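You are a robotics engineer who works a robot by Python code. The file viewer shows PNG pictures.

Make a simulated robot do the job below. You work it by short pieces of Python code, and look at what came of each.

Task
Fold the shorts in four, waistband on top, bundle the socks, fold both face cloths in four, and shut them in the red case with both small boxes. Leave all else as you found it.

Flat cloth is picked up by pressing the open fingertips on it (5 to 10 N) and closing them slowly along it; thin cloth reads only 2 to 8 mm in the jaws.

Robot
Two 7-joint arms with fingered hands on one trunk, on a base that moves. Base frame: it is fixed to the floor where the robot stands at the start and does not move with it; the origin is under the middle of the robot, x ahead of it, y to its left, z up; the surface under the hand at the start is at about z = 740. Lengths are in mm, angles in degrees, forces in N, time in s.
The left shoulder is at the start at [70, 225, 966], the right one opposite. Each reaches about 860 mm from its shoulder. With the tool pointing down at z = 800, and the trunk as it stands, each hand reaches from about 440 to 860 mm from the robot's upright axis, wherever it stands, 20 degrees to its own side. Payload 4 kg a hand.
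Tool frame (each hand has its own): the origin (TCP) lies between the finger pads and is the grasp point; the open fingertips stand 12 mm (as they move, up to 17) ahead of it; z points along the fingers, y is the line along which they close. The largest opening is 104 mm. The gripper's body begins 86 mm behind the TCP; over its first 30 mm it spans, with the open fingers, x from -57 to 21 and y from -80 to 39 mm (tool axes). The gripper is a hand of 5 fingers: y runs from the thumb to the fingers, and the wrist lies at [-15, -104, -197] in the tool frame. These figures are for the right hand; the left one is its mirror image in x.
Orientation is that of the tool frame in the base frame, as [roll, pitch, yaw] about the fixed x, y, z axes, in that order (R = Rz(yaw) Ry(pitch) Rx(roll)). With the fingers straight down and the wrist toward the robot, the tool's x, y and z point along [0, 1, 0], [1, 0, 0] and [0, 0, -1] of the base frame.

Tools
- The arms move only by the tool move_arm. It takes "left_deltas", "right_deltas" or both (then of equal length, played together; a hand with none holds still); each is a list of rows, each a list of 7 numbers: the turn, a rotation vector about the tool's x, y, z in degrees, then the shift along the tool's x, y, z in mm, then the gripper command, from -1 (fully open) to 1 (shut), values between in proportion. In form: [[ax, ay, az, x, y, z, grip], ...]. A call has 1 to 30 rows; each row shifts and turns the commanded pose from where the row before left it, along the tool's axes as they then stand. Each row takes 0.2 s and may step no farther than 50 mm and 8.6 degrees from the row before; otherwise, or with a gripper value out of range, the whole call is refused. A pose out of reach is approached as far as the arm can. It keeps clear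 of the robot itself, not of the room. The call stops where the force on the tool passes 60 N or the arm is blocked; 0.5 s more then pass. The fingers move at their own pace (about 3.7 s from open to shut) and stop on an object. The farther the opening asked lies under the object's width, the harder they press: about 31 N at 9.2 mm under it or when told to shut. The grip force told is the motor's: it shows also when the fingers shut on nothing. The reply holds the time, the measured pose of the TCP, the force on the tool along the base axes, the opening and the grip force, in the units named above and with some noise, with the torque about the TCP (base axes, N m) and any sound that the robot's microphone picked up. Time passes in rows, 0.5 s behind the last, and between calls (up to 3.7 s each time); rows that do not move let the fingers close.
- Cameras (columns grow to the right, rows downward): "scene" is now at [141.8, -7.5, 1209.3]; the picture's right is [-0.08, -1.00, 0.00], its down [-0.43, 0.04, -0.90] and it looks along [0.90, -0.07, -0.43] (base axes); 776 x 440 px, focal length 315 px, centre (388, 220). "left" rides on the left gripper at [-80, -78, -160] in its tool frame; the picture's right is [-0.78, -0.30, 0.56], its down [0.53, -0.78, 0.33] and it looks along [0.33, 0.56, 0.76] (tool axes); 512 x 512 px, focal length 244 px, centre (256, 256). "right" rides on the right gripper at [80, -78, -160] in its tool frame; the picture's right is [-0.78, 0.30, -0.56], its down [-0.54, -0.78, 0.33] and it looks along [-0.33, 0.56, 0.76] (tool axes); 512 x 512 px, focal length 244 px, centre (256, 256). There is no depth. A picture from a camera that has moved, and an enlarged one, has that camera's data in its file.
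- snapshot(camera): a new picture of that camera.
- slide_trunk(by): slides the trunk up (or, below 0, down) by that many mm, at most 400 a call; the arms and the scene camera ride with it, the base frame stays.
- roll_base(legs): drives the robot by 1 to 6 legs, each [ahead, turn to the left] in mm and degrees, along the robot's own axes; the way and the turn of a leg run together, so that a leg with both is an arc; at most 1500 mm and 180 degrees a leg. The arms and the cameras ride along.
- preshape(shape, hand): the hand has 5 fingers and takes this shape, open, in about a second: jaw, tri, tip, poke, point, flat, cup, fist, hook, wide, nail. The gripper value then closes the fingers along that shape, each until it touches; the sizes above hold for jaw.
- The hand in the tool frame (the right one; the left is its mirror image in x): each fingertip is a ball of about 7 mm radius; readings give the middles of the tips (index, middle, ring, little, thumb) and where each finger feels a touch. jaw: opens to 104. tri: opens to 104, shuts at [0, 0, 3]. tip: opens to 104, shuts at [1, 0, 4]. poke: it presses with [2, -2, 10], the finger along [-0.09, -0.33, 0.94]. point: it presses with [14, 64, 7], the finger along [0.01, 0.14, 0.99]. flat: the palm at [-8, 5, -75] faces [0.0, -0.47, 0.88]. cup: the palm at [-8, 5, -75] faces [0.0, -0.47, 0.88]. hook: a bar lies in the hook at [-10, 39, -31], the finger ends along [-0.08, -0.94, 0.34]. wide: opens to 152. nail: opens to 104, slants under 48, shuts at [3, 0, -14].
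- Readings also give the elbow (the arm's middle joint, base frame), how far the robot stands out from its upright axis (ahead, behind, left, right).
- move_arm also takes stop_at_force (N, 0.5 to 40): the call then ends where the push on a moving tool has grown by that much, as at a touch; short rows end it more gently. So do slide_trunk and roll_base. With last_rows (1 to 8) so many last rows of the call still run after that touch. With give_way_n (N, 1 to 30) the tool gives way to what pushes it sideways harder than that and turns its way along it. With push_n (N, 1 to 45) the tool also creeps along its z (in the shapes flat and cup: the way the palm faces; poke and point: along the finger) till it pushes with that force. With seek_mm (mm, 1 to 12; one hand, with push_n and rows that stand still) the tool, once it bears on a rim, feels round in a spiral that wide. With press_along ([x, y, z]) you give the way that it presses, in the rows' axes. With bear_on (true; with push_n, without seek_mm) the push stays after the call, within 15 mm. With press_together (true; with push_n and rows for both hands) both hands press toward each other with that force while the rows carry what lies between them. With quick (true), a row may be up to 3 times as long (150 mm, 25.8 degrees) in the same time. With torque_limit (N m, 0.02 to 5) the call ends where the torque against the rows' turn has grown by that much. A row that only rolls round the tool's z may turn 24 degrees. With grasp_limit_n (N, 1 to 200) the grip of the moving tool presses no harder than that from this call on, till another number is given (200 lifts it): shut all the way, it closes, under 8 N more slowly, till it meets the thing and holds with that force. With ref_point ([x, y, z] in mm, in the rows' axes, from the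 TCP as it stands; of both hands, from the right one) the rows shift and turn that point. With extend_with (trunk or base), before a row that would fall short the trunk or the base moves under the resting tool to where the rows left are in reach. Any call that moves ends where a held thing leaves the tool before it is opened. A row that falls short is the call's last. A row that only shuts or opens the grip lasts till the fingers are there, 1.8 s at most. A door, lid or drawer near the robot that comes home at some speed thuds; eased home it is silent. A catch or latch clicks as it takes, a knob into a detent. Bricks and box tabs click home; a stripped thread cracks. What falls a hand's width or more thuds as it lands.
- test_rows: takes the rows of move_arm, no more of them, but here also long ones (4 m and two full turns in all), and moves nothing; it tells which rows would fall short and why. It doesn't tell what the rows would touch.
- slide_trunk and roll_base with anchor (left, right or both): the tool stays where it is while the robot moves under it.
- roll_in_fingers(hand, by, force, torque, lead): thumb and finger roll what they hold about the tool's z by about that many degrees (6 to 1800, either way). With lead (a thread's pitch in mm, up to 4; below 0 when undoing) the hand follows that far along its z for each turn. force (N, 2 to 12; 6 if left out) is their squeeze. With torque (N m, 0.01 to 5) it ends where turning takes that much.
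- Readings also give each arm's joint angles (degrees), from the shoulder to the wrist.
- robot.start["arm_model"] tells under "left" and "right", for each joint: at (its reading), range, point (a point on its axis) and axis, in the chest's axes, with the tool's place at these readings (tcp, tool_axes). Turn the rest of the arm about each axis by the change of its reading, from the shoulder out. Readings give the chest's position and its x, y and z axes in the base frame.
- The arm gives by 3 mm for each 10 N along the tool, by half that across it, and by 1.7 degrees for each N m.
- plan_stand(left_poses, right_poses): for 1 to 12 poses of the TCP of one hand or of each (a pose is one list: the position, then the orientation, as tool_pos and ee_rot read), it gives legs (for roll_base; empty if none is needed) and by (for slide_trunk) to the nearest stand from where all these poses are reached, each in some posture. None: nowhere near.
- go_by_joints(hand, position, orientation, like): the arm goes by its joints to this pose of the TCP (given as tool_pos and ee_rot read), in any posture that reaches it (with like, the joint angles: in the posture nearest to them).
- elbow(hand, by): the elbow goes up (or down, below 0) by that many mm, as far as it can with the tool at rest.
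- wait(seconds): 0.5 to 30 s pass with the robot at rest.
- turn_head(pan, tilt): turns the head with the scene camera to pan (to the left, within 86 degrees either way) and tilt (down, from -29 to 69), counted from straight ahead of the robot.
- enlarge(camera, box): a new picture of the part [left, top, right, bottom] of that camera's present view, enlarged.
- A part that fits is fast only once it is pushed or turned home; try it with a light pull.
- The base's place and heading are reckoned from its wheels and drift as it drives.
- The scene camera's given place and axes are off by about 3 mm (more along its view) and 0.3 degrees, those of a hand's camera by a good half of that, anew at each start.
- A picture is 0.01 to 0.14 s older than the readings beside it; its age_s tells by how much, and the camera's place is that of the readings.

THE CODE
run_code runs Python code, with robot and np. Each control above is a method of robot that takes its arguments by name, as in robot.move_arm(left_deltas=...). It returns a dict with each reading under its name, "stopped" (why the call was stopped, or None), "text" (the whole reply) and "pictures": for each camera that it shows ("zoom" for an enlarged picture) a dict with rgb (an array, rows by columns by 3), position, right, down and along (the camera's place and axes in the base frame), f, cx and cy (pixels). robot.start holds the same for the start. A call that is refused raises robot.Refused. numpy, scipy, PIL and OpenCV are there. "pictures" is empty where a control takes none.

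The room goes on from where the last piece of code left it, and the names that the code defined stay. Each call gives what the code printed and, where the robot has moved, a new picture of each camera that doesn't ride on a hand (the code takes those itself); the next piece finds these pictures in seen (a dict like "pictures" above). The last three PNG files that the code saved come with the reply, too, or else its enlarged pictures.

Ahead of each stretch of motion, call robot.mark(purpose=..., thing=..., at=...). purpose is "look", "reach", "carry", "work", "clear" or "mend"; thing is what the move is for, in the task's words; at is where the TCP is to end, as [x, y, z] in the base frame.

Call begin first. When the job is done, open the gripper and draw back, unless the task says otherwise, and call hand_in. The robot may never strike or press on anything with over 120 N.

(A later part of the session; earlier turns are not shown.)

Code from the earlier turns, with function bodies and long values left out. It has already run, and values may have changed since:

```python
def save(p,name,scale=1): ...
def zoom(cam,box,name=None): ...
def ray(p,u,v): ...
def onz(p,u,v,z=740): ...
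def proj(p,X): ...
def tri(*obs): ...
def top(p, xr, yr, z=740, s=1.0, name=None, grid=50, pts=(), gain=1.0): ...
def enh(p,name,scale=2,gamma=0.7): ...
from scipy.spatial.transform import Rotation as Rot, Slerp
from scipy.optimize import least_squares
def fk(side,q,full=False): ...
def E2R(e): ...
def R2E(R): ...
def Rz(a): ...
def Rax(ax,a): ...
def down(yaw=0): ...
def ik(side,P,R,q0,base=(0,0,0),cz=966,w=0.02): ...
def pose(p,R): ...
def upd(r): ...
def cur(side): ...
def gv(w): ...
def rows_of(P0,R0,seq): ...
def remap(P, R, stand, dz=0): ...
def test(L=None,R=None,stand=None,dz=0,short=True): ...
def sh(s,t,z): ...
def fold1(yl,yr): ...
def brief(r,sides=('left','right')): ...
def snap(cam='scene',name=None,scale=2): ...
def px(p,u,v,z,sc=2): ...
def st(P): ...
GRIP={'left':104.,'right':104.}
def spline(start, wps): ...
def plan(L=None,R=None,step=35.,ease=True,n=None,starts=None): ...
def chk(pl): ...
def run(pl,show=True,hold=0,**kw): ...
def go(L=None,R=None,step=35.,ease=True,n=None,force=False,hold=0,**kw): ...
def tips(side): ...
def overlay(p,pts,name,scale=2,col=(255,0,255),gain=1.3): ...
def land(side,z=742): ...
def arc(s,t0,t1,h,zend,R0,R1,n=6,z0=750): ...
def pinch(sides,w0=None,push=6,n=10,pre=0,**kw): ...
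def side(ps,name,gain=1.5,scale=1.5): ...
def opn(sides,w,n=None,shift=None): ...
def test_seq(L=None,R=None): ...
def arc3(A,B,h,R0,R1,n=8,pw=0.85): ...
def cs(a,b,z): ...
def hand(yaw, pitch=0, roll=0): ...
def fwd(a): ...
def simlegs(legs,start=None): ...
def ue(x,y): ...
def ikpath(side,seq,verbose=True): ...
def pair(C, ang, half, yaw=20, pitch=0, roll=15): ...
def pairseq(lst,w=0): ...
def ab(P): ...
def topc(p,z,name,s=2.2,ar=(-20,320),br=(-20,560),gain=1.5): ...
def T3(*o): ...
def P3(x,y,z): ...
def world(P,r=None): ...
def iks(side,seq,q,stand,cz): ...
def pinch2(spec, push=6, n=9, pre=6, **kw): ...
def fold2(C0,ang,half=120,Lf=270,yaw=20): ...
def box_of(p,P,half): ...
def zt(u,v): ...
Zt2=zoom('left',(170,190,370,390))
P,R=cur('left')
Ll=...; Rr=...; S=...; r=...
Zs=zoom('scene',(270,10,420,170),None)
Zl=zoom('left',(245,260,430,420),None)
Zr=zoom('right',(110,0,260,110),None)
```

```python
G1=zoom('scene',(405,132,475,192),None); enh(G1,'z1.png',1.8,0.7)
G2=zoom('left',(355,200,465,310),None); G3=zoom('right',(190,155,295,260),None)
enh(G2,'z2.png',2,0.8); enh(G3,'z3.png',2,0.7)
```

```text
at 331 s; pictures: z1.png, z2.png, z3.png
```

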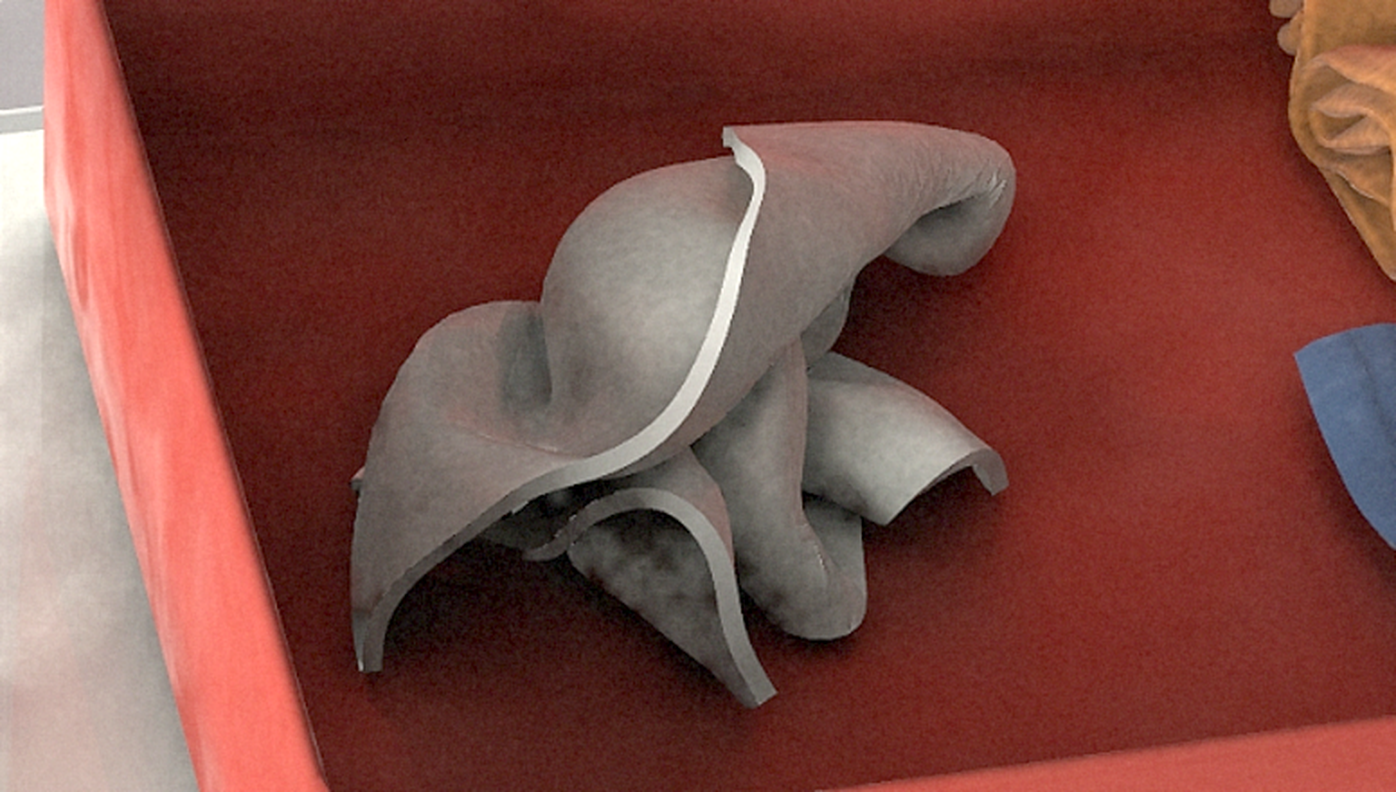

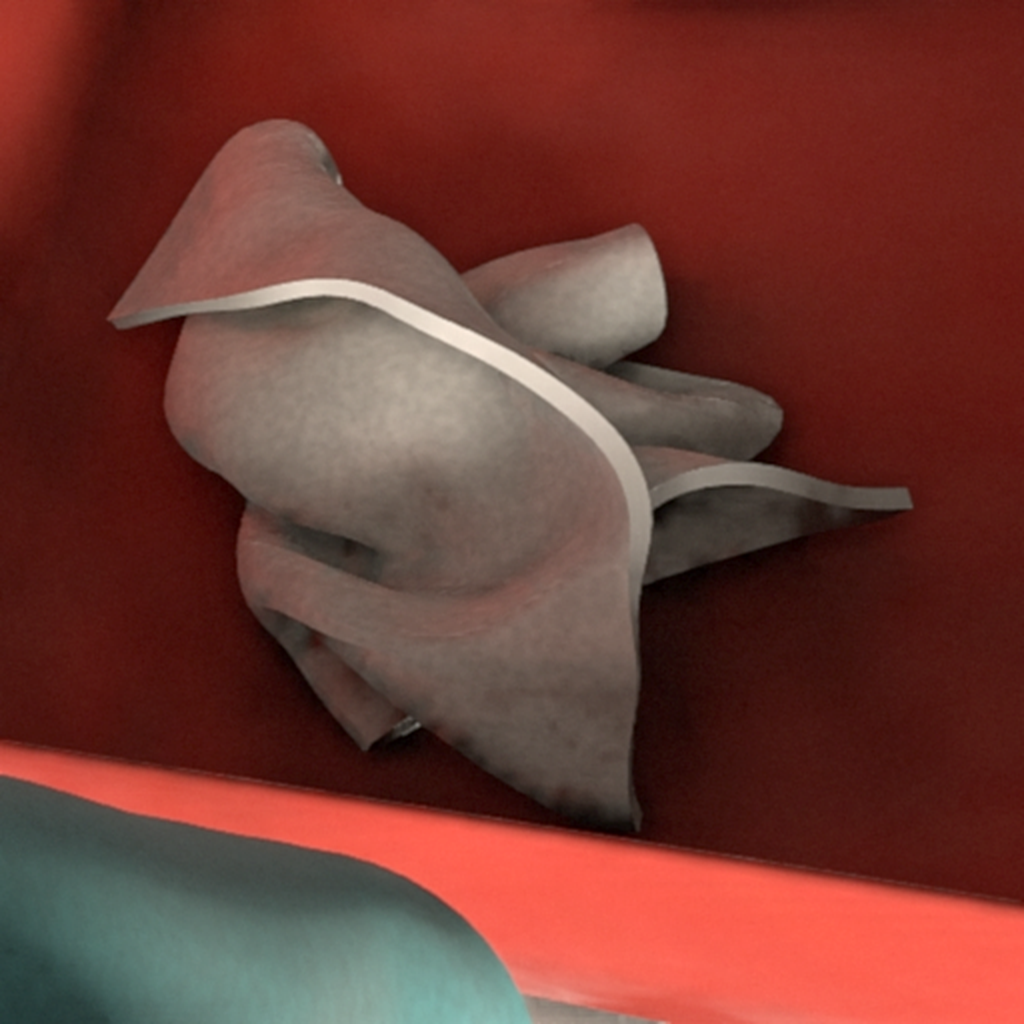

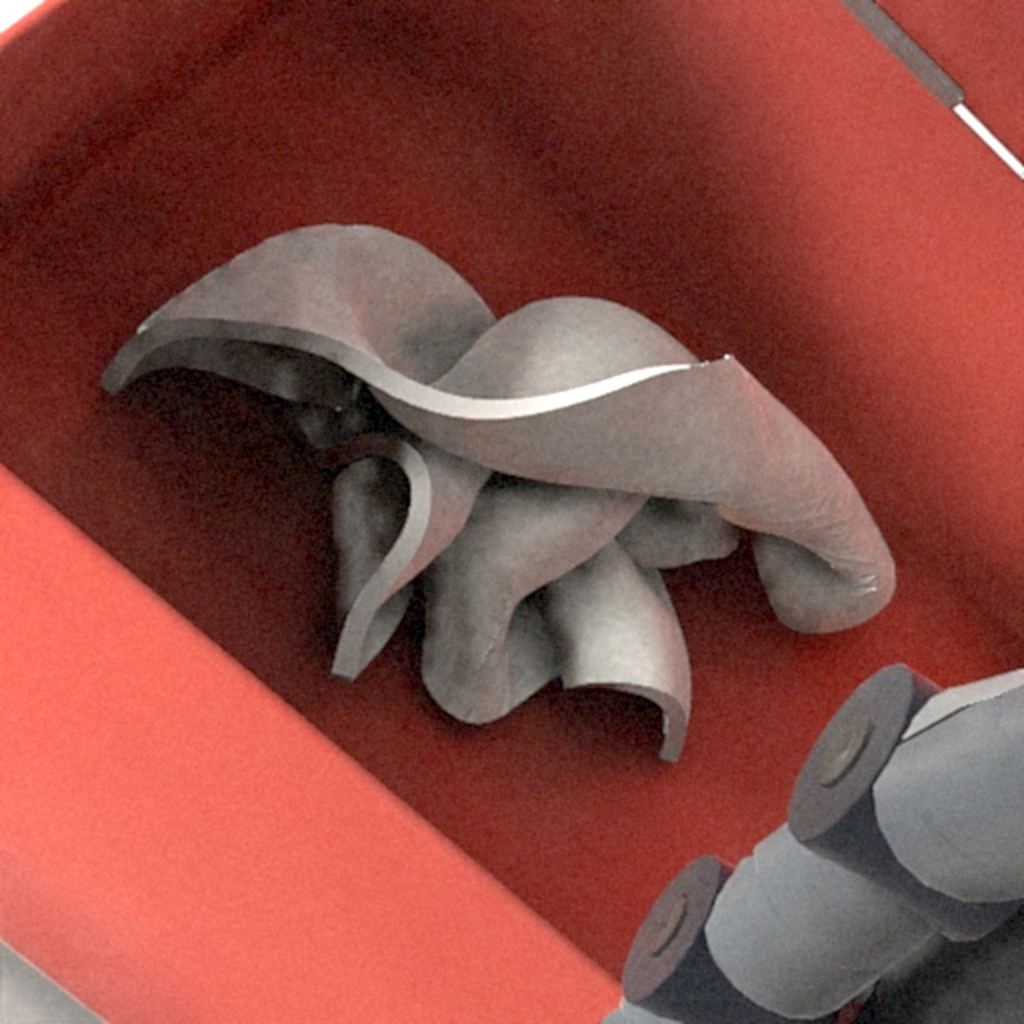

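```python
from scipy.interpolate import CubicSpline
c1=np.array([(728,135),(745,158),(758,185),(745,230),(727,295),(705,365),(672,420),(625,455),(560,478),(505,502),(450,545),(400,588),(377,630),(371,668)])/1.8
c2=np.array([(115,323),(180,308),(260,297),(320,287),(370,296),(440,328),(520,370),(590,422),(630,470),(641,530),(636,600),(637,700),(635,780),(636,826)])/2
c3=np.array([(728,358),(670,371),(600,388),(540,403),(480,409),(420,396),(370,368),(320,342),(260,330),(190,329),(145,345),(110,386)])/2
def dens(c,n=400):
    t=np.r_[0,np.cumsum(np.linalg.norm(np.diff(c,axis=0),axis=1))]; return CubicSpline(t,c)(np.linspace(0,t[-1],n))
views=[(G1,c1),(G2,c2),(G3,c3)]
E0=tri(*[(p,*c[0]) for p,c in views]); E1=tri(*[(p,*c[-1]) for p,c in views]); print(E0,E1)
def fitcurve(views,E0,E1,nk=8):
    D=[dens(c) for p,c in views]; tk=np.linspace(0,1,nk); tt=np.linspace(0,1,60)
    X0=np.array([tri(*[(p,*d[int(t*399)]) for (p,c),d in zip(views,D)])[0] for t in tk])
    def cur_(x): return CubicSpline(tk,np.vstack([E0,x.reshape(-1,3),E1]))(tt)
    def f(x):
        C=cur_(x); res=[]
        for (p,c),d in zip(views,D):
            uv=proj(p,C); sc=np.linalg.norm(C.mean(0)-p['position'])/p['f']
            res.append(np.linalg.norm(uv[:,None]-d[None],axis=2).min(1)*sc)
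        s=np.linalg.norm(np.diff(C,axis=0),axis=1); res.append((s-s.mean())*2)
        return np.concatenate(res)
    s=least_squares(f,X0[1:-1].ravel()); C=cur_(s.x)
    return C,np.linalg.norm(np.diff(C,axis=0),axis=1).sum(),np.abs(s.fun).mean()
C,Lg,e=fitcurve(views,E0[0],E1[0]); print(Lg,e); print(C[::6].round())
print('front corner',tri((G1,765/1.8,700/1.8),(G2,910/2,498/2),(G3,345/2,677/2)))
print('right corner',tri((G1,1000/1.8,490/1.8),(G3,670/2,760/2)))
```

```text
(array([975.2, 210.4, 773. ]), [6.8, 3.2, 4.8]) (array([829.8, 297.4, 747.5]), [2.0, 0.5, 1.5])
245.3862793288339 1.2407274411351799
[[975. 210. 773.]
 [949. 212. 791.]
 [926. 213. 806.]
 [903. 216. 816.]
 [879. 222. 816.]
 [856. 231. 810.]
 [839. 246. 803.]
 [832. 268. 798.]
 [829. 286. 785.]
 [828. 296. 765.]]
front corner (array([804.1, 217.2, 764.5]), [2.2, 0.9, 1.5])
right corner (array([872.7, 155.1, 755.3]), [1.9, 1.9])
at 331 s; pictures: none, as the robot has not moved
```

```python
k=1.9;m=1.5
Cn=tri((Zs,731/k,665/k),(Zl,728/m,513/m)); print('corner',Cn)
print('left fold bottom',tri((Zs,566/k,600/k),(Zl,345/m,610/m)))
print('held tip',tri((Zs,568/k,155/k),(Zl,55/m,347/m)))
e1=np.array([(610,200),(622,245),(655,295),(682,360),(705,440),(722,520),(730,590),(731,665)])/k
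e2=np.array([(165,310),(260,357),(370,368),(470,365),(540,380),(620,425),(680,470),(728,513)])/m
b1=np.array([(731,665),(690,667),(650,657),(610,633),(575,615),(566,600)])/k
b2=np.array([(728,513),(705,565),(650,603),(560,622),(440,643),(370,630),(335,590)])/m
def epi(pA,cA,pB,cB):
    dB=dens(cB); out=[]
    for u,v in cA:
        best=min(((tri((pA,u,v),(pB,*q))) for q in dB[::3]),key=lambda t:t[1][0]); out.append(best)
    return out
for t in epi(Zs,e1,Zl,e2): print('edge',t)
for t in epi(Zs,b1,Zl,b2): print('bottom',t)
print('right fold',tri((Zs,938/k,640/k),(Zl,690/m,240/m)))
```

```text
corner (array([741. , 466.8, 980.3]), [0.7, 0.7])
left fold bottom (array([827.2, 548.1, 947.2]), [0.0, 0.0])
held tip (array([ 826.6,  511.8, 1133.7]), [0.7, 0.7])
edge (array([ 753.8,  485.5, 1152.7]), [0.0, 0.0])
edge (array([ 813.1,  495. , 1109.2]), [0.0, 0.0])
edge (array([ 753.7,  475.9, 1122.3]), [0.0, 0.0])
edge (array([ 762.4,  471.9, 1094.6]), [0.4, 0.4])
edge (array([ 789.5,  471.6, 1047.4]), [0.0, 0.0])
edge (array([833.2, 475.6, 982.6]), [0.0, 0.0])
edge (array([ 753. ,  464.3, 1006.9]), [0.1, 0.1])
edge (array([742.8, 466.5, 979. ]), [0.1, 0.1])
bottom (array([741. , 466.8, 980.3]), [0.7, 0.7])
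bottom (array([741.6, 482.6, 979.2]), [0.1, 0.1])
bottom (array([752. , 499.8, 976.1]), [0.1, 0.1])
bottom (array([771.7, 518.4, 972.6]), [0.0, 0.0])
bottom (array([791.8, 536.3, 966.3]), [0.0, 0.0])
bottom (array([796.4, 539.7, 970.5]), [0.0, 0.0])
right fold (array([781.6, 390.3, 955.8]), [6.5, 6.5])
at 331 s; pictures: none, as the robot has not moved
```

```python
def Rzx(z,x):
    z=np.array(z,float); z/=np.linalg.norm(z); x=np.array(x,float); x-=z*(x@z); x/=np.linalg.norm(x); return np.c_[x,np.cross(z,x),z]
Rh=Rzx(fwd(60)+[0,0,-0.08],[0,0,1]); Gh=np.array([754.,489,999])
pre=Gh-Rh[:,2]*45+[-6,0,0]
P,R=cur('right')
Rm=Slerp([0,1],Rot.from_matrix([R,Rh]))(0.7).as_matrix()
seq=[(np.array([650.,330,985]),Rm,42),(pre,Rh,42)]
ikpath('right',seq+[(Gh,Rh)])
robot.mark(purpose='reach',thing='face cloth (teal)',at=Gh.tolist())
r=go(R=seq,step=36)
Zs=zoom('scene',(270,30,450,200),None); enh(Zs,'z1.png',1.7,0.9)
Zl=zoom('left',(300,250,500,450),None); Rr=snap('right'); side([Zl,Rr],'z2.png',1.1,1.5)
```

```text
q [ 17.  27. -29. 119.  19. -45.  80.] err 0.0 0.0 elbow [264.  16. 923.] wrist [ 484.  195. 1050.]
q [ 15.  -9. -23.  96.  -2. -28.  87.] err 0.0 0.0 elbow [268. 217. 895.] wrist [ 536.  331. 1003.]
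q [ 20. -15. -22.  86.  -6. -24.  87.] err 0.0 0.0 elbow [291. 252. 912.] wrist [ 565.  370. 1000.]
t 335.2 stopped: None base [97.4, 385.4, -1.1] chest z 1204.5
  right pos [725.4, 450.2, 1003.7] rot [180.0, -85.2, 60.0] F [2.6, -0.8, -2.1] w 42.9 gf 0.2 elbow [289.0, 175.0, 900.0] q [19.6, -0.9, -31.2, 96.4, -11.0, -29.0, 106.5]
  > right joints allow a turn about the tool's z of: [30.0, -310.0]
at 335 s; pictures: scene, z1.png, z2.png
```

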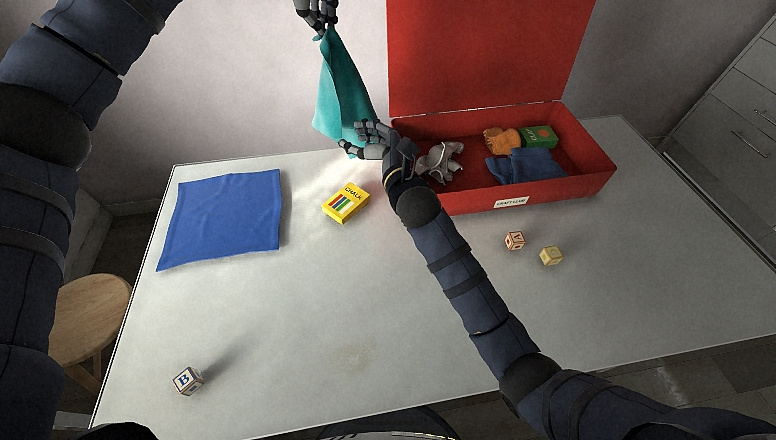

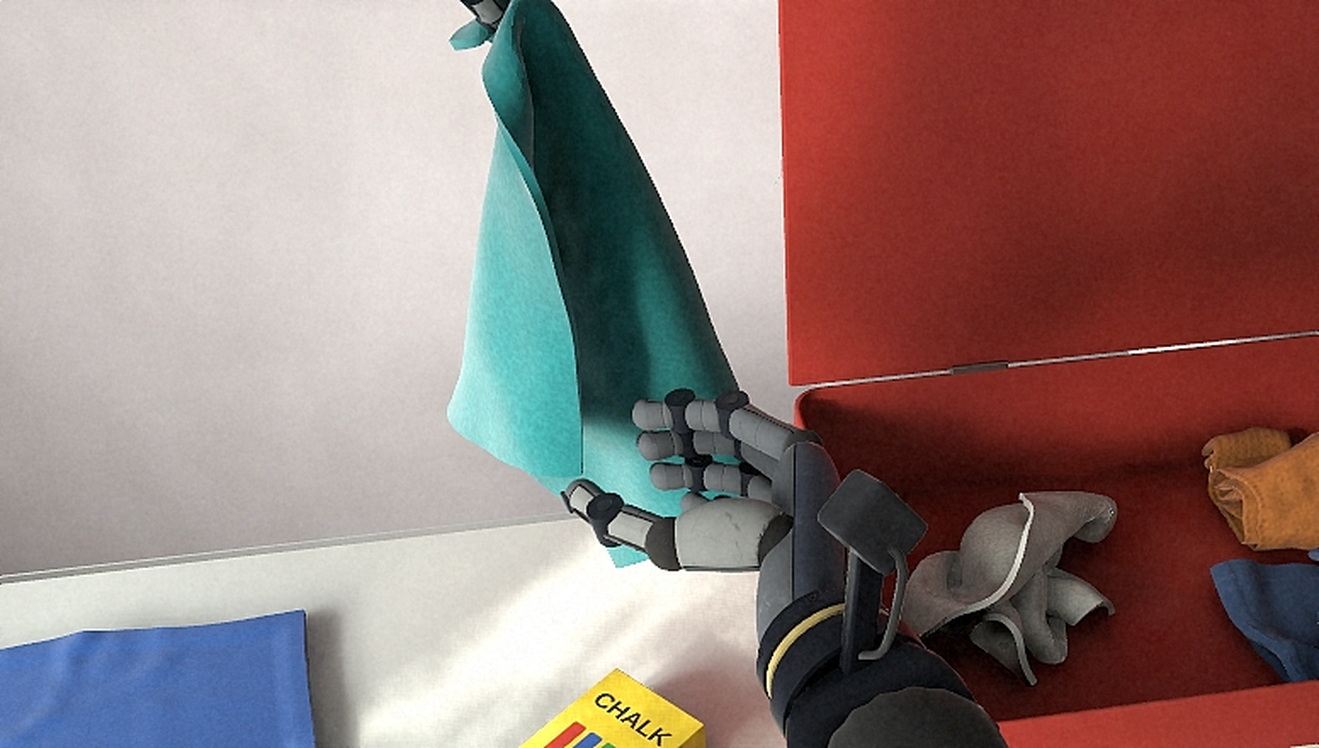

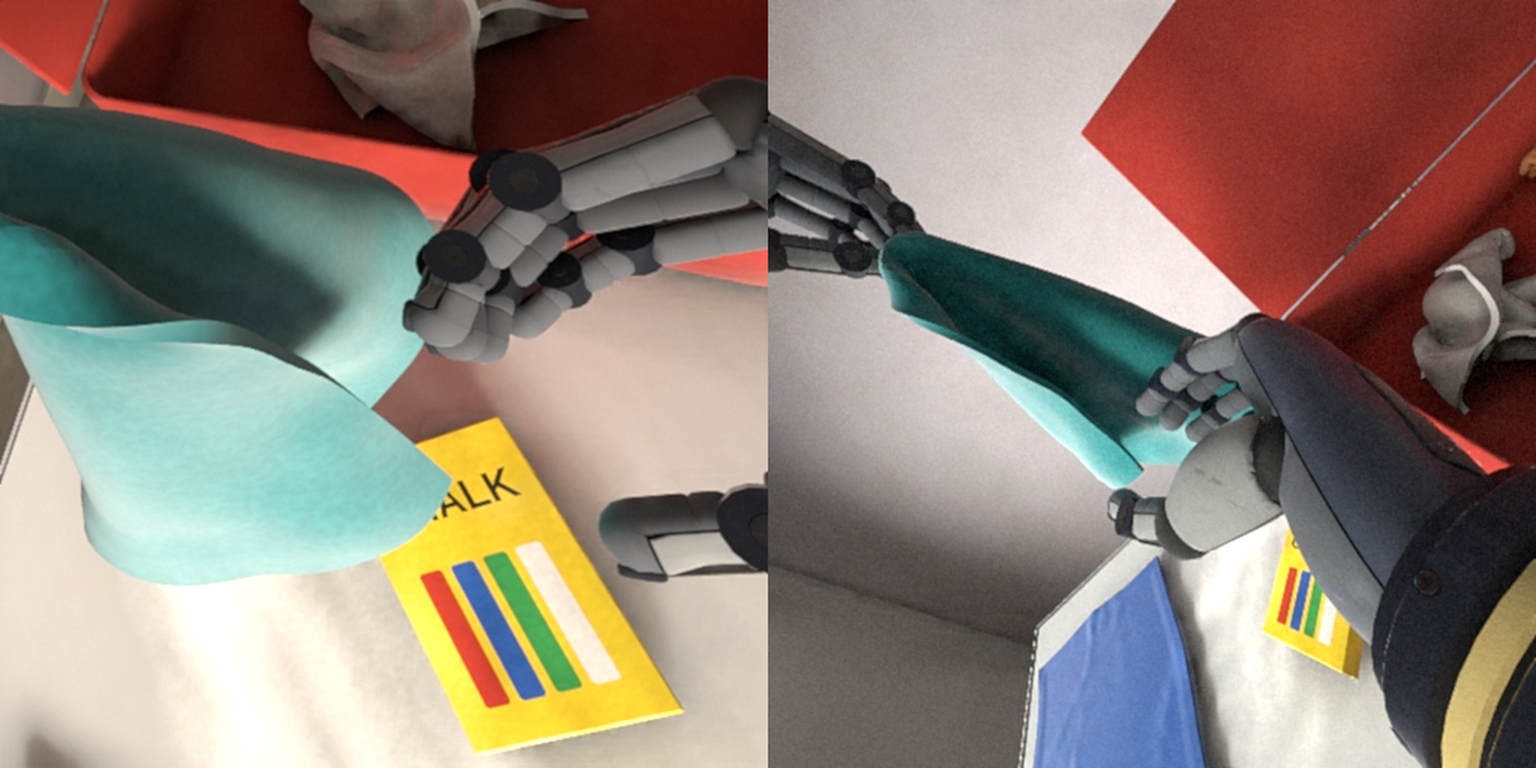

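```python
Cn=tri((Zs,582/1.7,473/1.7),(Zl,451/1.5,481/1.5),(Rr,375/1.5,467/1.5)); print(Cn)
e1=np.array([(582,473),(581,420),(577,360),(570,310)])/1.7
e3=(np.array([(1143,467),(1120,443),(1100,425),(1060,395),(1010,372),(960,342)])-[768,0])/1.5
for t in epi(Zs,e1,Rr,e3): print('edge',t)
P,R=cur('right'); print('corner in tool',((Cn[0]-P)@R).round())
```

```text
(array([741.4, 471. , 983.5]), [2.4, 1.8, 2.0])
edge (array([737.6, 468.4, 986.6]), [1.6, 1.6])
edge (array([ 745.5,  467.1, 1007.9]), [0.2, 0.2])
edge (array([ 750. ,  465.9, 1036.3]), [0.2, 0.2])
edge (array([ 746.6,  465.2, 1063.3]), [0.1, 0.1])
corner in tool [-18.   3.  28.]
at 335 s; pictures: none, as the robot has not moved
```

```python
Gh=np.array([752.,489,1002])
r=go(R=[(Gh,Rh,42)],step=15)
r=robot.move_arm(right_deltas=[[0,0,0,0,0,0,1.0]]*2,grasp_limit_n=16); GRIP['right']=0; brief(r); print(r['right_fingertips'])
Zs=zoom('scene',(270,30,450,200),None); enh(Zs,'z1.png',1.7,0.9)
Zl=zoom('left',(300,250,500,450),None); Zr=zoom('right',(150,200,350,400)); side([Zl,Zr],'z2.png',1.1,1.5)
```

```text
t 337.1 stopped: None base [97.4, 385.4, -1.1] chest z 1203.7
  right pos [752.1, 488.9, 1002.2] rot [-177.4, -85.6, 57.4] F [2.3, 0.6, -1.4] w 42.9 gf 0.0 elbow [323.0, 190.9, 917.0] q [26.4, -3.8, -35.8, 86.3, -20.0, -27.3, 118.5]
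  > right joints allow a turn about the tool's z of: [50.0, -20.0]
t 339.8 stopped: None base [97.4, 385.4, -1.1] chest z 1203.7
  left pos [817.2, 490.1, 1159.7] rot [168.7, -0.1, 52.0] F [-0.5, -1.0, -0.7] w 5.2 gf 15.8 elbow [474.0, 740.0, 1207.9] q [88.9, 27.0, -61.7, 65.3, 78.2, -66.4, -1.9]
  right pos [752.2, 489.0, 1002.3] rot [-177.4, -85.6, 57.4] F [2.3, 0.7, -1.3] w 0.0 gf 16.0 elbow [323.0, 192.0, 917.0] q [26.4, -3.8, -35.7, 86.3, -20.0, -27.3, 118.4]
  > left_mean force: [-0.5, -1.08, -0.44]
  > right_mean force: [2.2, 0.66, -1.39]
  > right joints allow a turn about the tool's z of: [50.0, -20.0]
[[7.6, 3.9, 4.5], [-12.0, -0.1, 4.0], [-27.7, 0.1, 1.2], [-41.8, 1.8, -11.8], [2.0, -9.4, 2.9]]
at 341 s; pictures: scene, z1.png, z2.png
```

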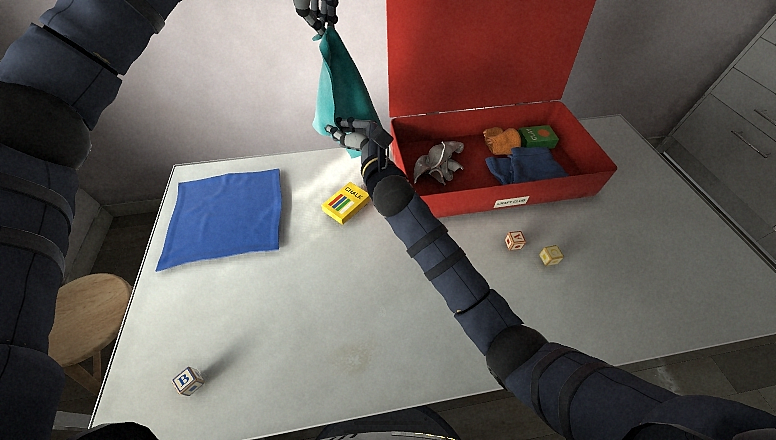

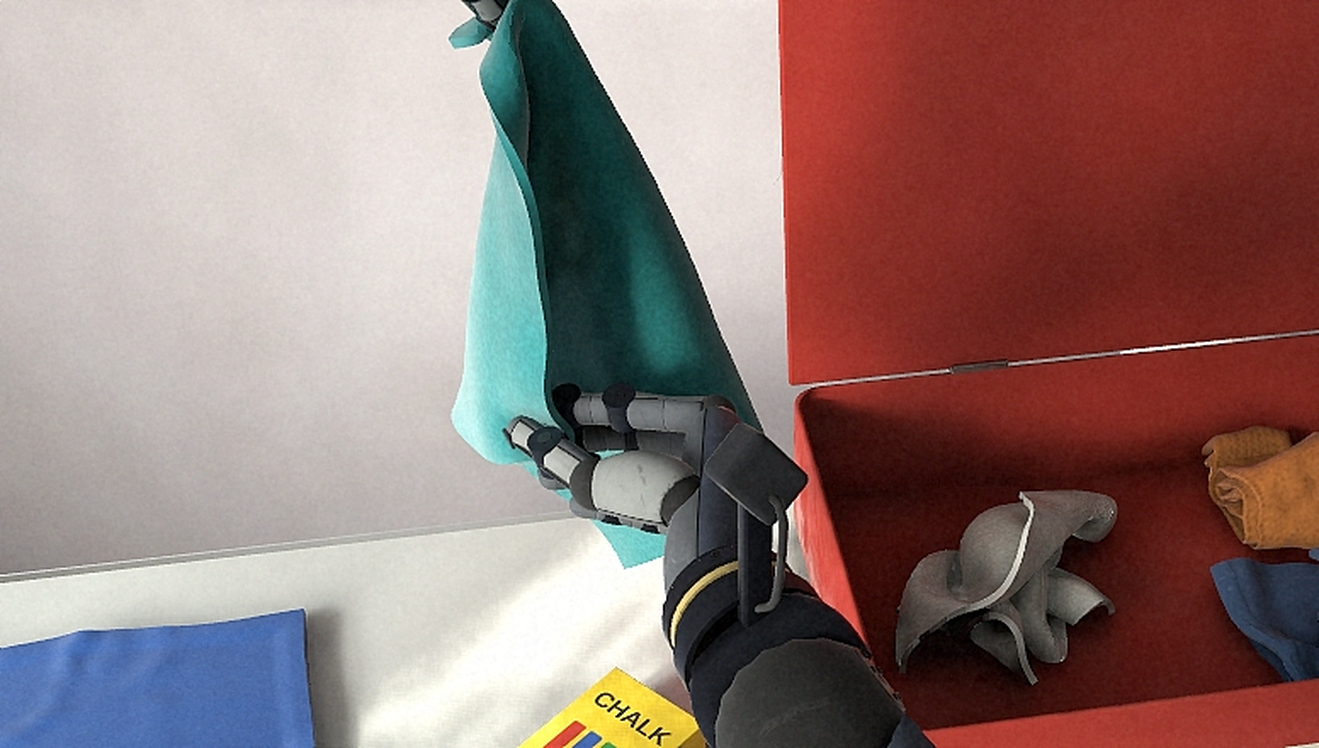

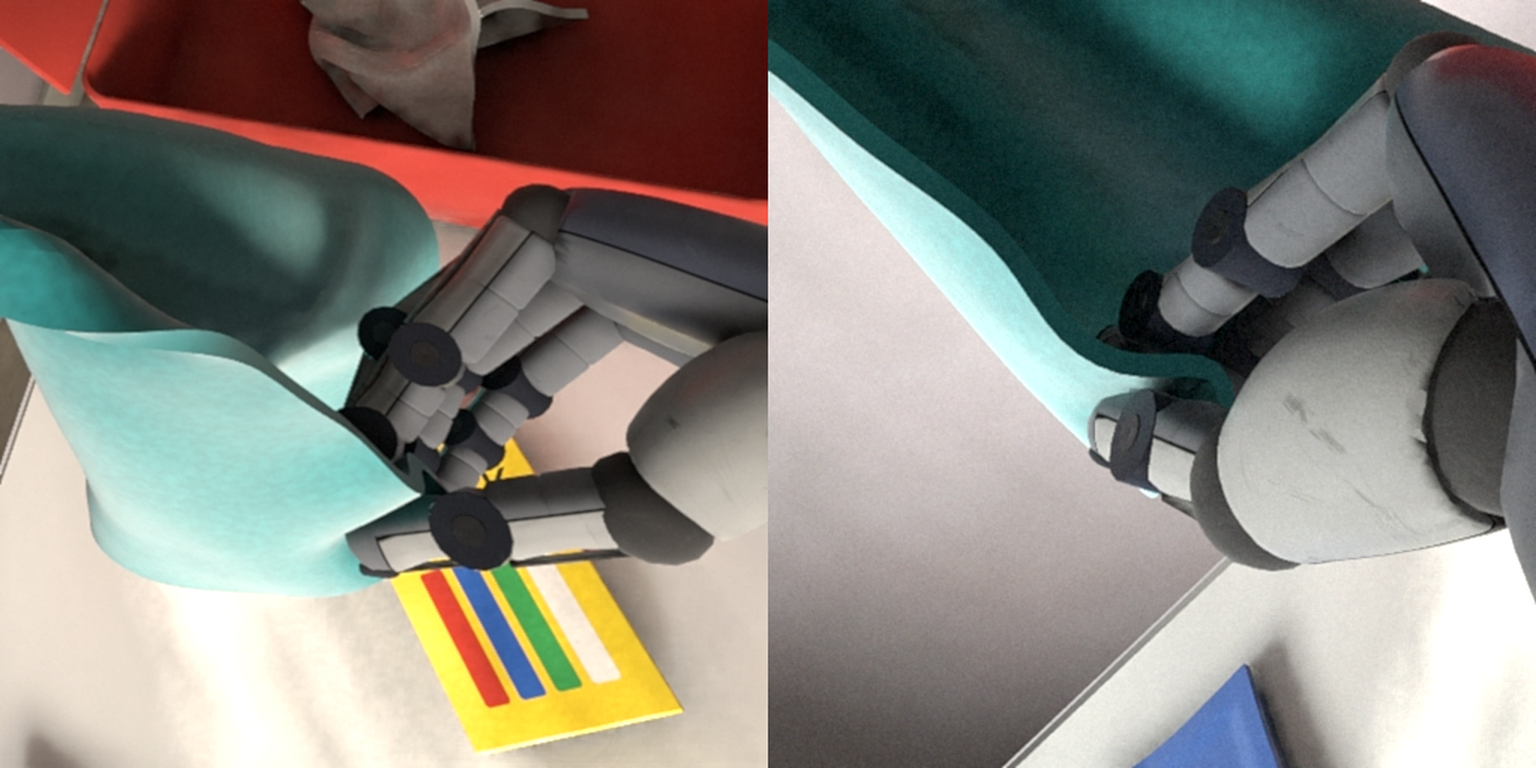

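```python
def twohand(endL,endR,n=4,bow=0):
    (Pl,Rl),(Pr,Rr_)=cur('left'),cur('right')
    m0,m1=(Pl+Pr)/2,(endL[0]+endR[0])/2; d0,d1=Pl-Pr,endL[0]-endR[0]
    a0,a1=np.linalg.norm(d0),np.linalg.norm(d1); u0,u1=d0/a0,d1/a1; om=np.arccos(np.clip(u0@u1,-1,1))
    L=[];R=[]
    for f in np.linspace(0,1,n+1)[1:]:
        u=(np.sin((1-f)*om)*u0+np.sin(f*om)*u1)/np.sin(om) if om>1e-3 else u1
        m=m0+(m1-m0)*f+[0,0,bow*np.sin(np.pi*f)]; d=u*(a0+(a1-a0)*f)/2
        L.append((m+d,Slerp([0,1],Rot.from_matrix([Rl,endL[1]]))(f).as_matrix(),0)); R.append((m-d,Slerp([0,1],Rot.from_matrix([Rr_,endR[1]]))(f).as_matrix(),0))
    return L,R
eL,eR=pair((610,400,1010),0,89,12,4,14)
L,R=twohand(eL,eR)
ikpath('left',L); ikpath('right',R)
robot.mark(purpose='work',thing='face cloth (teal)',at=eL[0].round().tolist())
r=go(L=L,R=R,step=26,hold=1)
S=snap('scene','s.png',2); Ll=snap('left'); Rr=snap('right'); side([Ll,Rr],'z2.png',1.1,1.5)
```

```text
q [ 85.  36. -62.  82.  74. -67.  14.] err 0.0 0.0 elbow [ 453.  782. 1188.] wrist [ 668.  595. 1311.]
q [ 80.  43. -62.  97.  69. -68.  30.] err 0.0 0.0 elbow [ 427.  816. 1168.] wrist [ 618.  597. 1279.]
q [ 74.  48. -63. 111.  62. -69.  46.] err 0.0 0.0 elbow [ 402.  839. 1147.] wrist [ 564.  590. 1238.]
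q [ 66.  51. -65. 124.  52. -71.  63.] err 0.0 0.0 elbow [ 385.  848. 1122.] wrist [ 508.  572. 1191.]
q [ 33.  17. -47. 102.   3. -41. 105.] err 0.0 0.0 elbow [348.  72. 944.] wrist [ 541.  296. 1038.]
q [ 43.  32. -53. 112.  22. -51.  91.] err 0.0 0.0 elbow [365.  -4. 999.] wrist [ 528.  245. 1087.]
q [ 53.  39. -57. 118.  38. -63.  75.] err 0.0 0.0 elbow [ 378.  -40. 1051.] wrist [ 518.  223. 1141.]
q [ 63.  40. -61. 121.  48. -78.  62.] err 0.0 0.0 elbow [ 398.  -45. 1093.] wrist [ 508.  228. 1191.]
t 345.2 stopped: None base [97.4, 385.4, -1.1] chest z 1204.7
  left pos [610.1, 488.6, 1009.5] rot [175.7, 13.2, 76.9] F [1.7, 0.4, -1.8] w 5.2 gf 15.9 elbow [384.0, 849.0, 1124.0] q [66.8, 50.2, -65.6, 123.2, 51.9, -70.9, 63.4]
  right pos [609.7, 310.8, 1009.7] rot [175.8, -13.0, 102.8] F [0.9, 0.7, -0.9] w 0.0 gf 16.1 elbow [398.0, -52.0, 1114.0] q [67.5, 42.4, -66.5, 120.8, 49.3, -74.1, 65.0]
  > left joints allow a turn about the tool's z of: [220.0, -110.0]
  > right joints allow a turn about the tool's z of: [110.0, -220.0]
at 346 s; pictures: scene, s.png, z2.png
```

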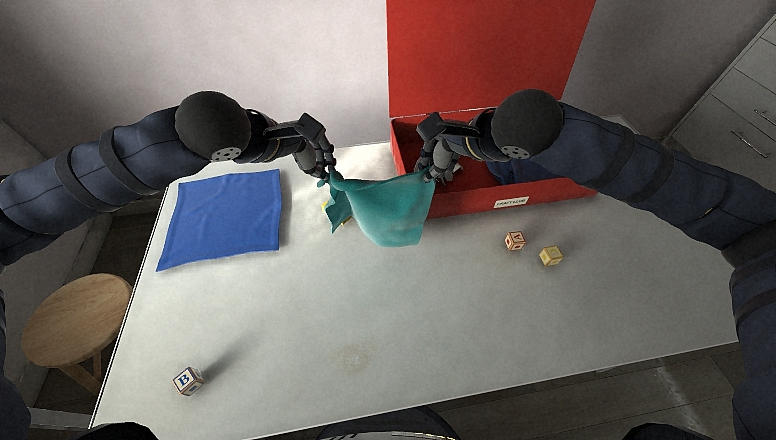

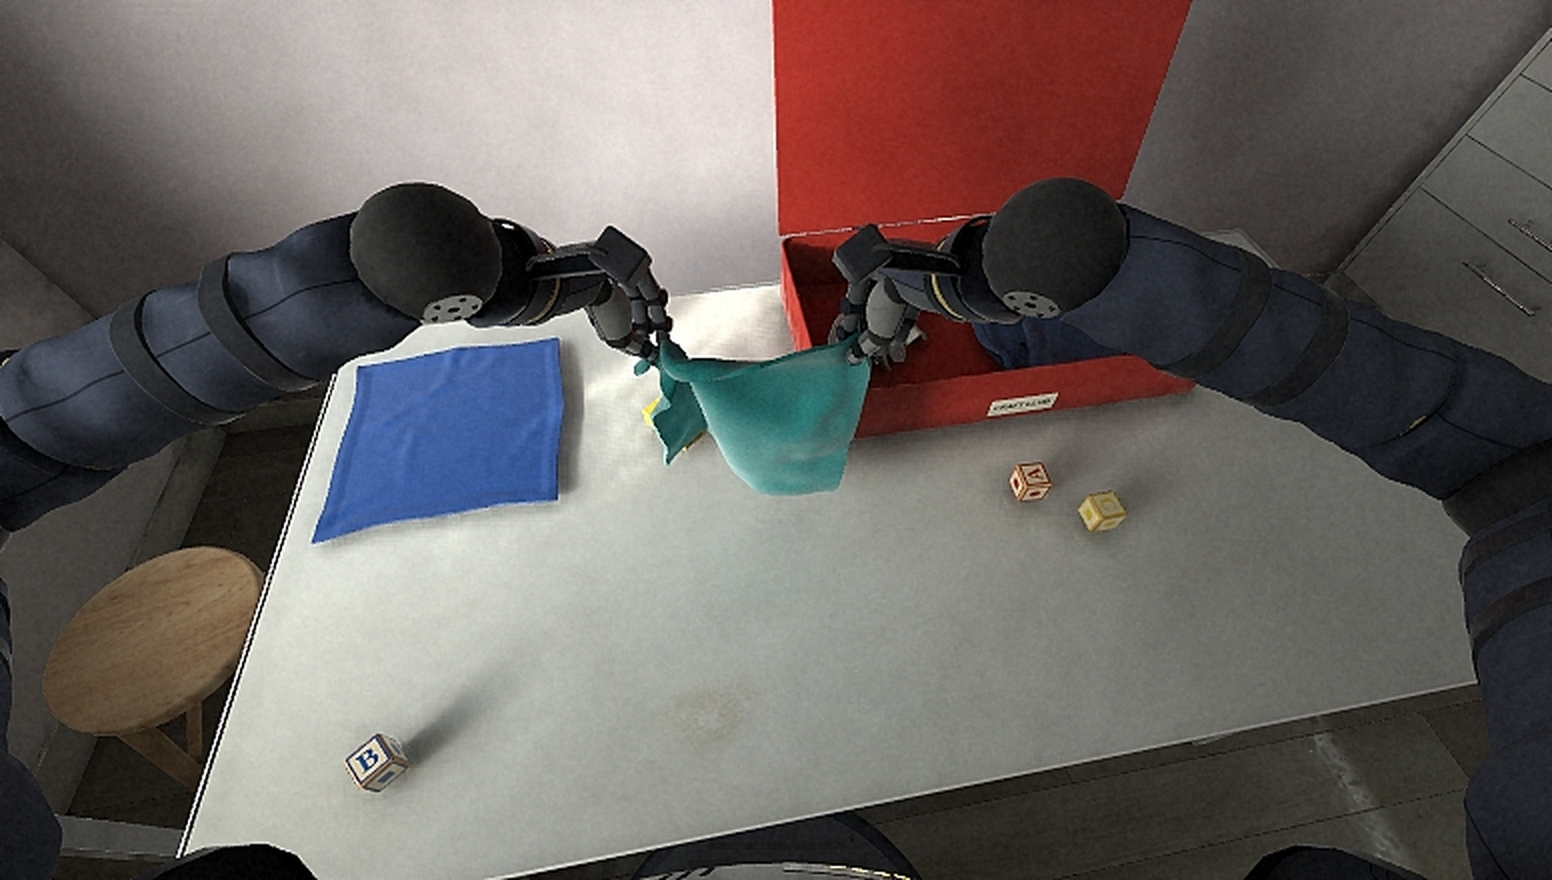

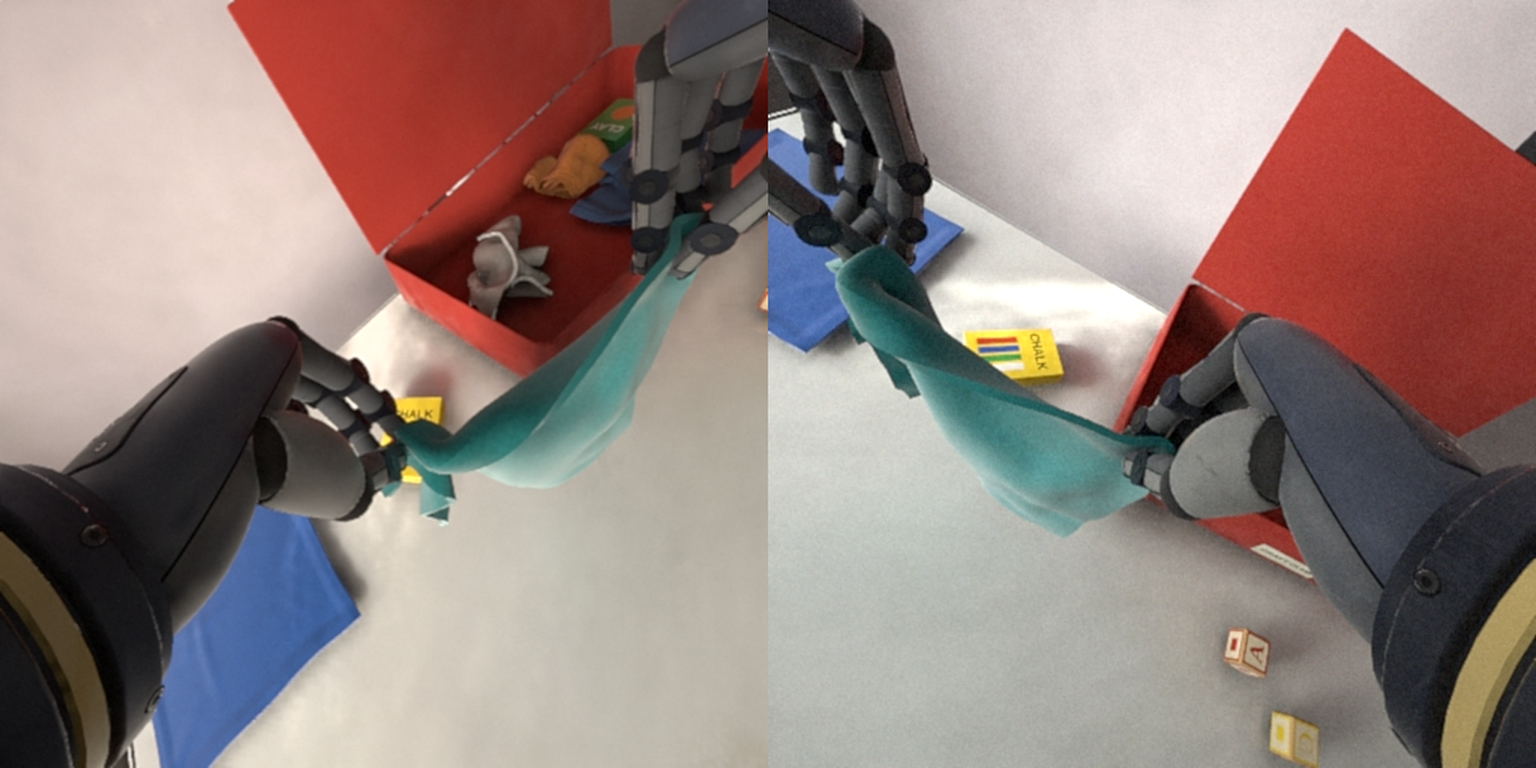

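```python
Zs=zoom('scene',(300,155,460,255),None); enh(Zs,'z1.png',1.8,0.85)
Zl=zoom('left',(230,130,480,380),None); Zr=zoom('right',(25,135,275,385)); side([Zl,Zr],'z2.png',1.3,1.6)
print('BR',tri((S,838/2,489/2),(Rr,(1064-768)/1.5,536/1.5)))
print('BL',tri((S,668/2,463/2),(Ll,447/1.5,523/1.5),(Rr,(917-768)/1.5,397/1.5)))
```

```text
BR (array([614. , 304.1, 763.9]), [0.5, 0.5])
BL (array([628.5, 503.3, 803.1]), [1.2, 1.9, 1.5])
at 347 s; pictures: z1.png, z2.png
```

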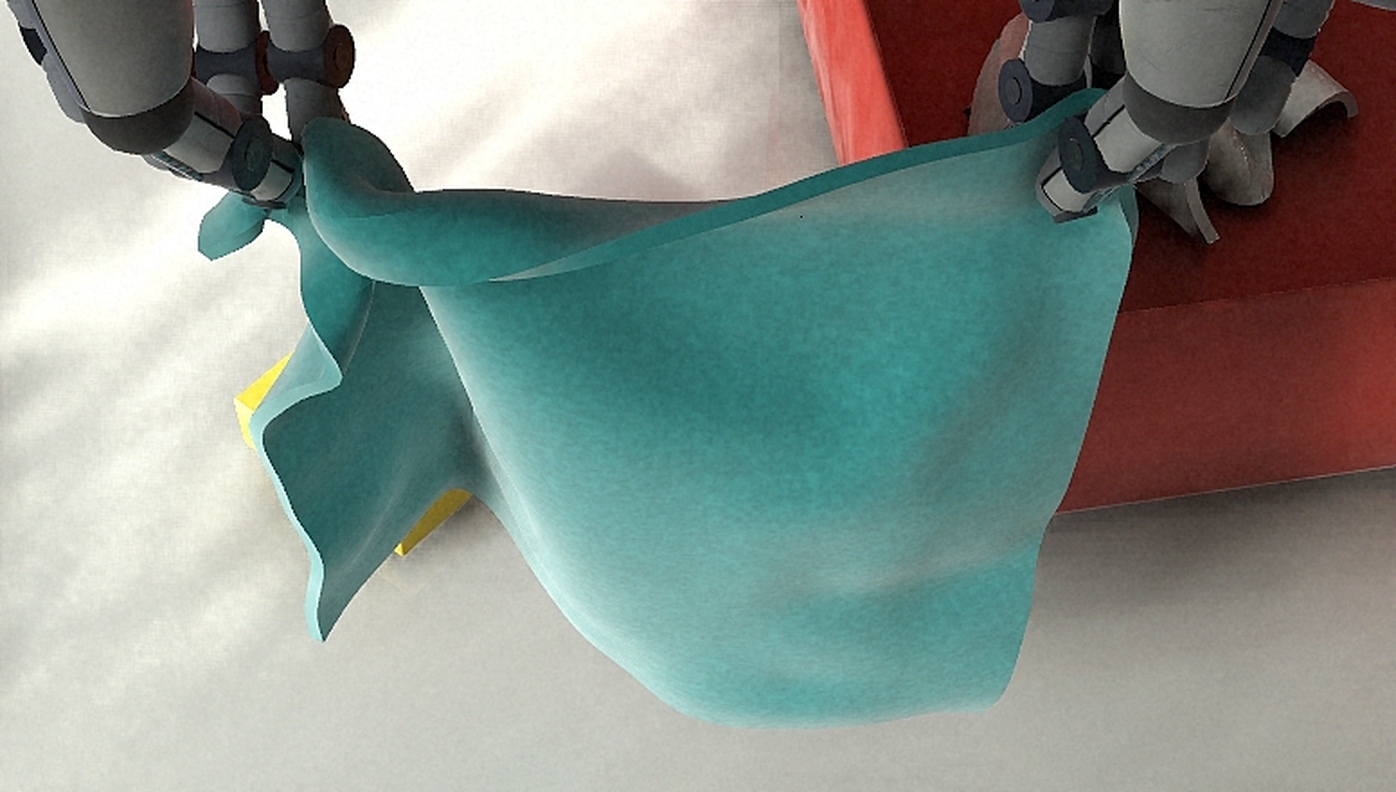

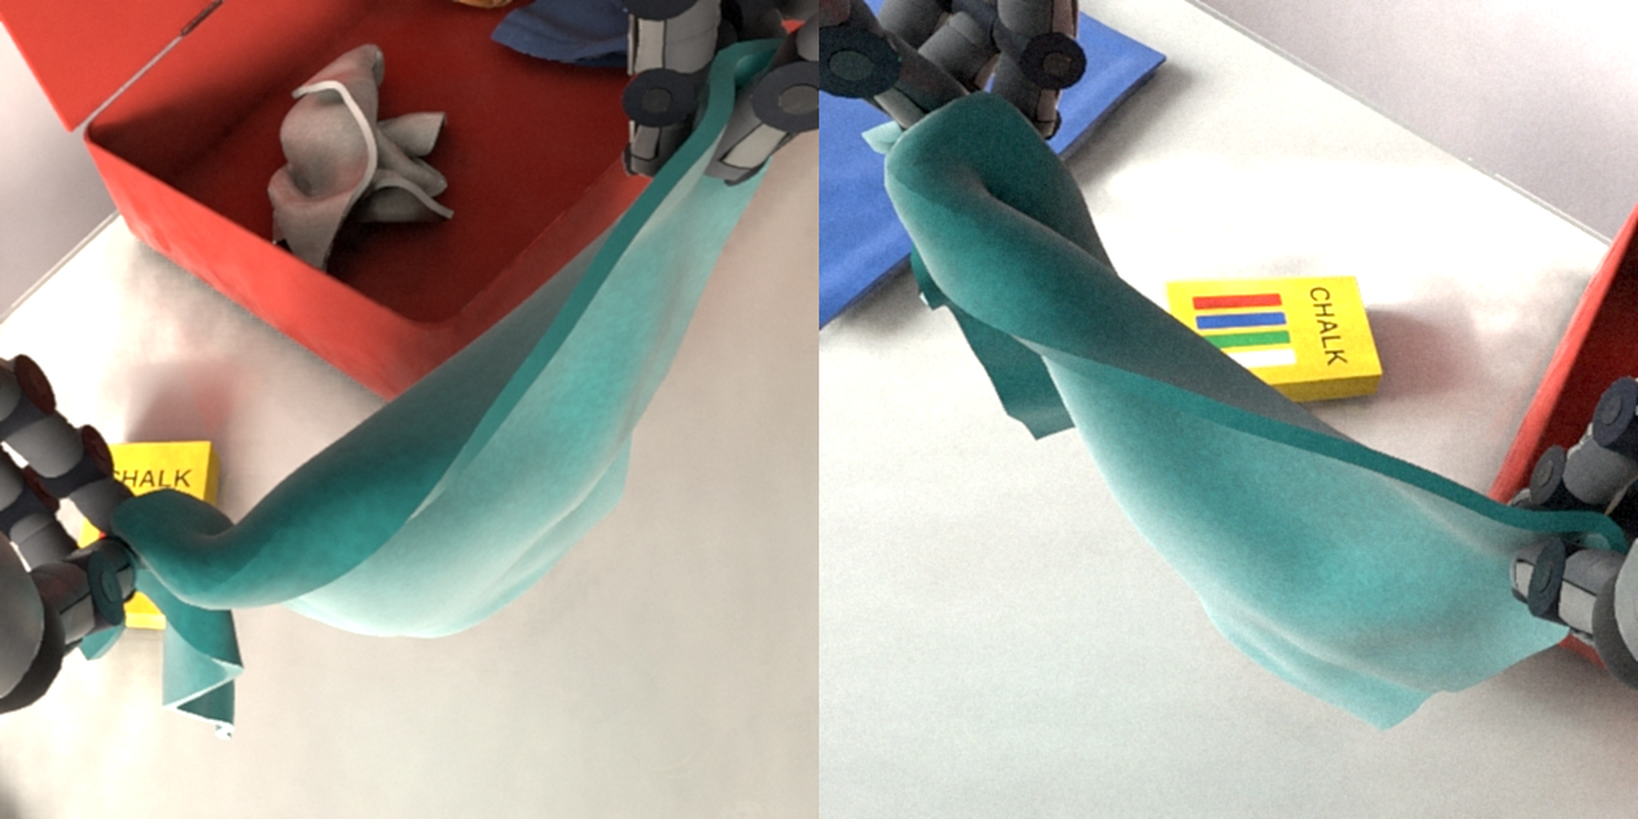

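```python
k=1.8;m=1.6
zl=lambda u,v:(Zl,u/m,v/m); zr=lambda u,v:(Zr,(u-819)/m,v/m); zs=lambda u,v:(Zs,u/k,v/k)
print('BR',tri(zs(1002,700),zr(1383,728),zl(626,489)), tri(zr(1383,728),zl(626,489)), tri(zs(1002,700),zr(1383,728)))
print('kink',tri(zs(1040,540),zr(1425,692),zl(632,435)))
print('BL',tri(zs(322,640),zr(1036,438),zl(232,737)))
print('tip L',tri(zs(210,258),zl(88,658)))
print(tips('right').round(),tips('left').round())
```

```text
BR (array([604.9, 305.3, 793. ]), [5.9, 2.6, 5.8]) (array([602.3, 308.5, 813.6]), [0.4, 0.4]) (array([612.1, 305.7, 771.7]), [0.2, 0.2])
kink (array([610.6, 304.5, 852.9]), [3.2, 1.5, 3.6])
BL (array([618. , 505.7, 802.3]), [1.0, 1.2, 0.5])
tip L (array([605.8, 506.4, 979.2]), [2.1, 2.1])
[[ 613.  319. 1007.]
 [ 612.  299. 1004.]
 [ 616.  285. 1002.]
 [ 620.  269. 1012.]
 [ 604.  310. 1006.]] [[ 620.  479. 1008.]
 [ 618.  497. 1007.]
 [ 621.  515. 1003.]
 [ 626.  530. 1012.]
 [ 607.  489. 1008.]]
at 347 s; pictures: none, as the robot has not moved
```

```python
L,R=pairseq([((628,392,968),0,93,13,4,10),((598,387,912),0,96,15,8,6),((510,385,835),0,97,18,10,4),((440,385,790),0,97,21,8,2),((388,385,768),0,97,24,5,0)])
ikpath('left',L[-2:]); ikpath('right',R[-2:])
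robot.mark(purpose='work',thing='face cloth (teal)',at=L[-1][0].round().tolist())
r=go(L=L,R=R,step=24,hold=1)
S=snap('scene','s.png',2); Ll=snap('left'); Rr=snap('right'); side([Ll,Rr],'z2.png',1.1,1.5)
Zs=zoom('scene',(290,220,490,370),None); enh(Zs,'z1.png',1.8,0.85)
```

```text
q [ 33.  50. -89. 134. -10. -71.  75.] err 0.0 0.0 elbow [ 299.  847. 1014.] wrist [324. 540. 972.]
q [ 28.  50. -94. 135. -16. -73.  75.] err 0.0 0.0 elbow [ 282.  846. 1002.] wrist [282. 538. 957.]
q [ 35.  48. -91. 133.  -8. -70.  74.] err 0.0 0.0 elbow [ 293.  -76. 1013.] wrist [324. 230. 972.]
q [ 30.  48. -95. 135. -14. -72.  74.] err 0.0 0.0 elbow [ 275.  -76. 1001.] wrist [282. 232. 957.]
t 350.8 stopped: None base [97.4, 385.4, -1.1] chest z 1204.4
  left pos [388.0, 481.0, 768.5] rot [175.3, -2.0, 66.1] F [0.7, -2.1, -0.7] w 5.2 gf 16.3 elbow [286.0, 845.0, 1002.0] q [29.3, 49.0, -95.2, 135.3, -15.6, -73.5, 75.8]
  right pos [388.4, 287.5, 768.1] rot [175.2, 2.0, 114.1] F [0.5, 1.3, -0.8] w 0.0 gf 15.4 elbow [272.0, -76.0, 1002.0] q [29.9, 48.9, -94.7, 134.7, -14.2, -71.6, 73.7]
  > left joints allow a turn about the tool's z of: [80.0, -100.0]
  > right joints allow a turn about the tool's z of: [100.0, -80.0]
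at 351 s; pictures: scene, s.png, z2.png, z1.png
```

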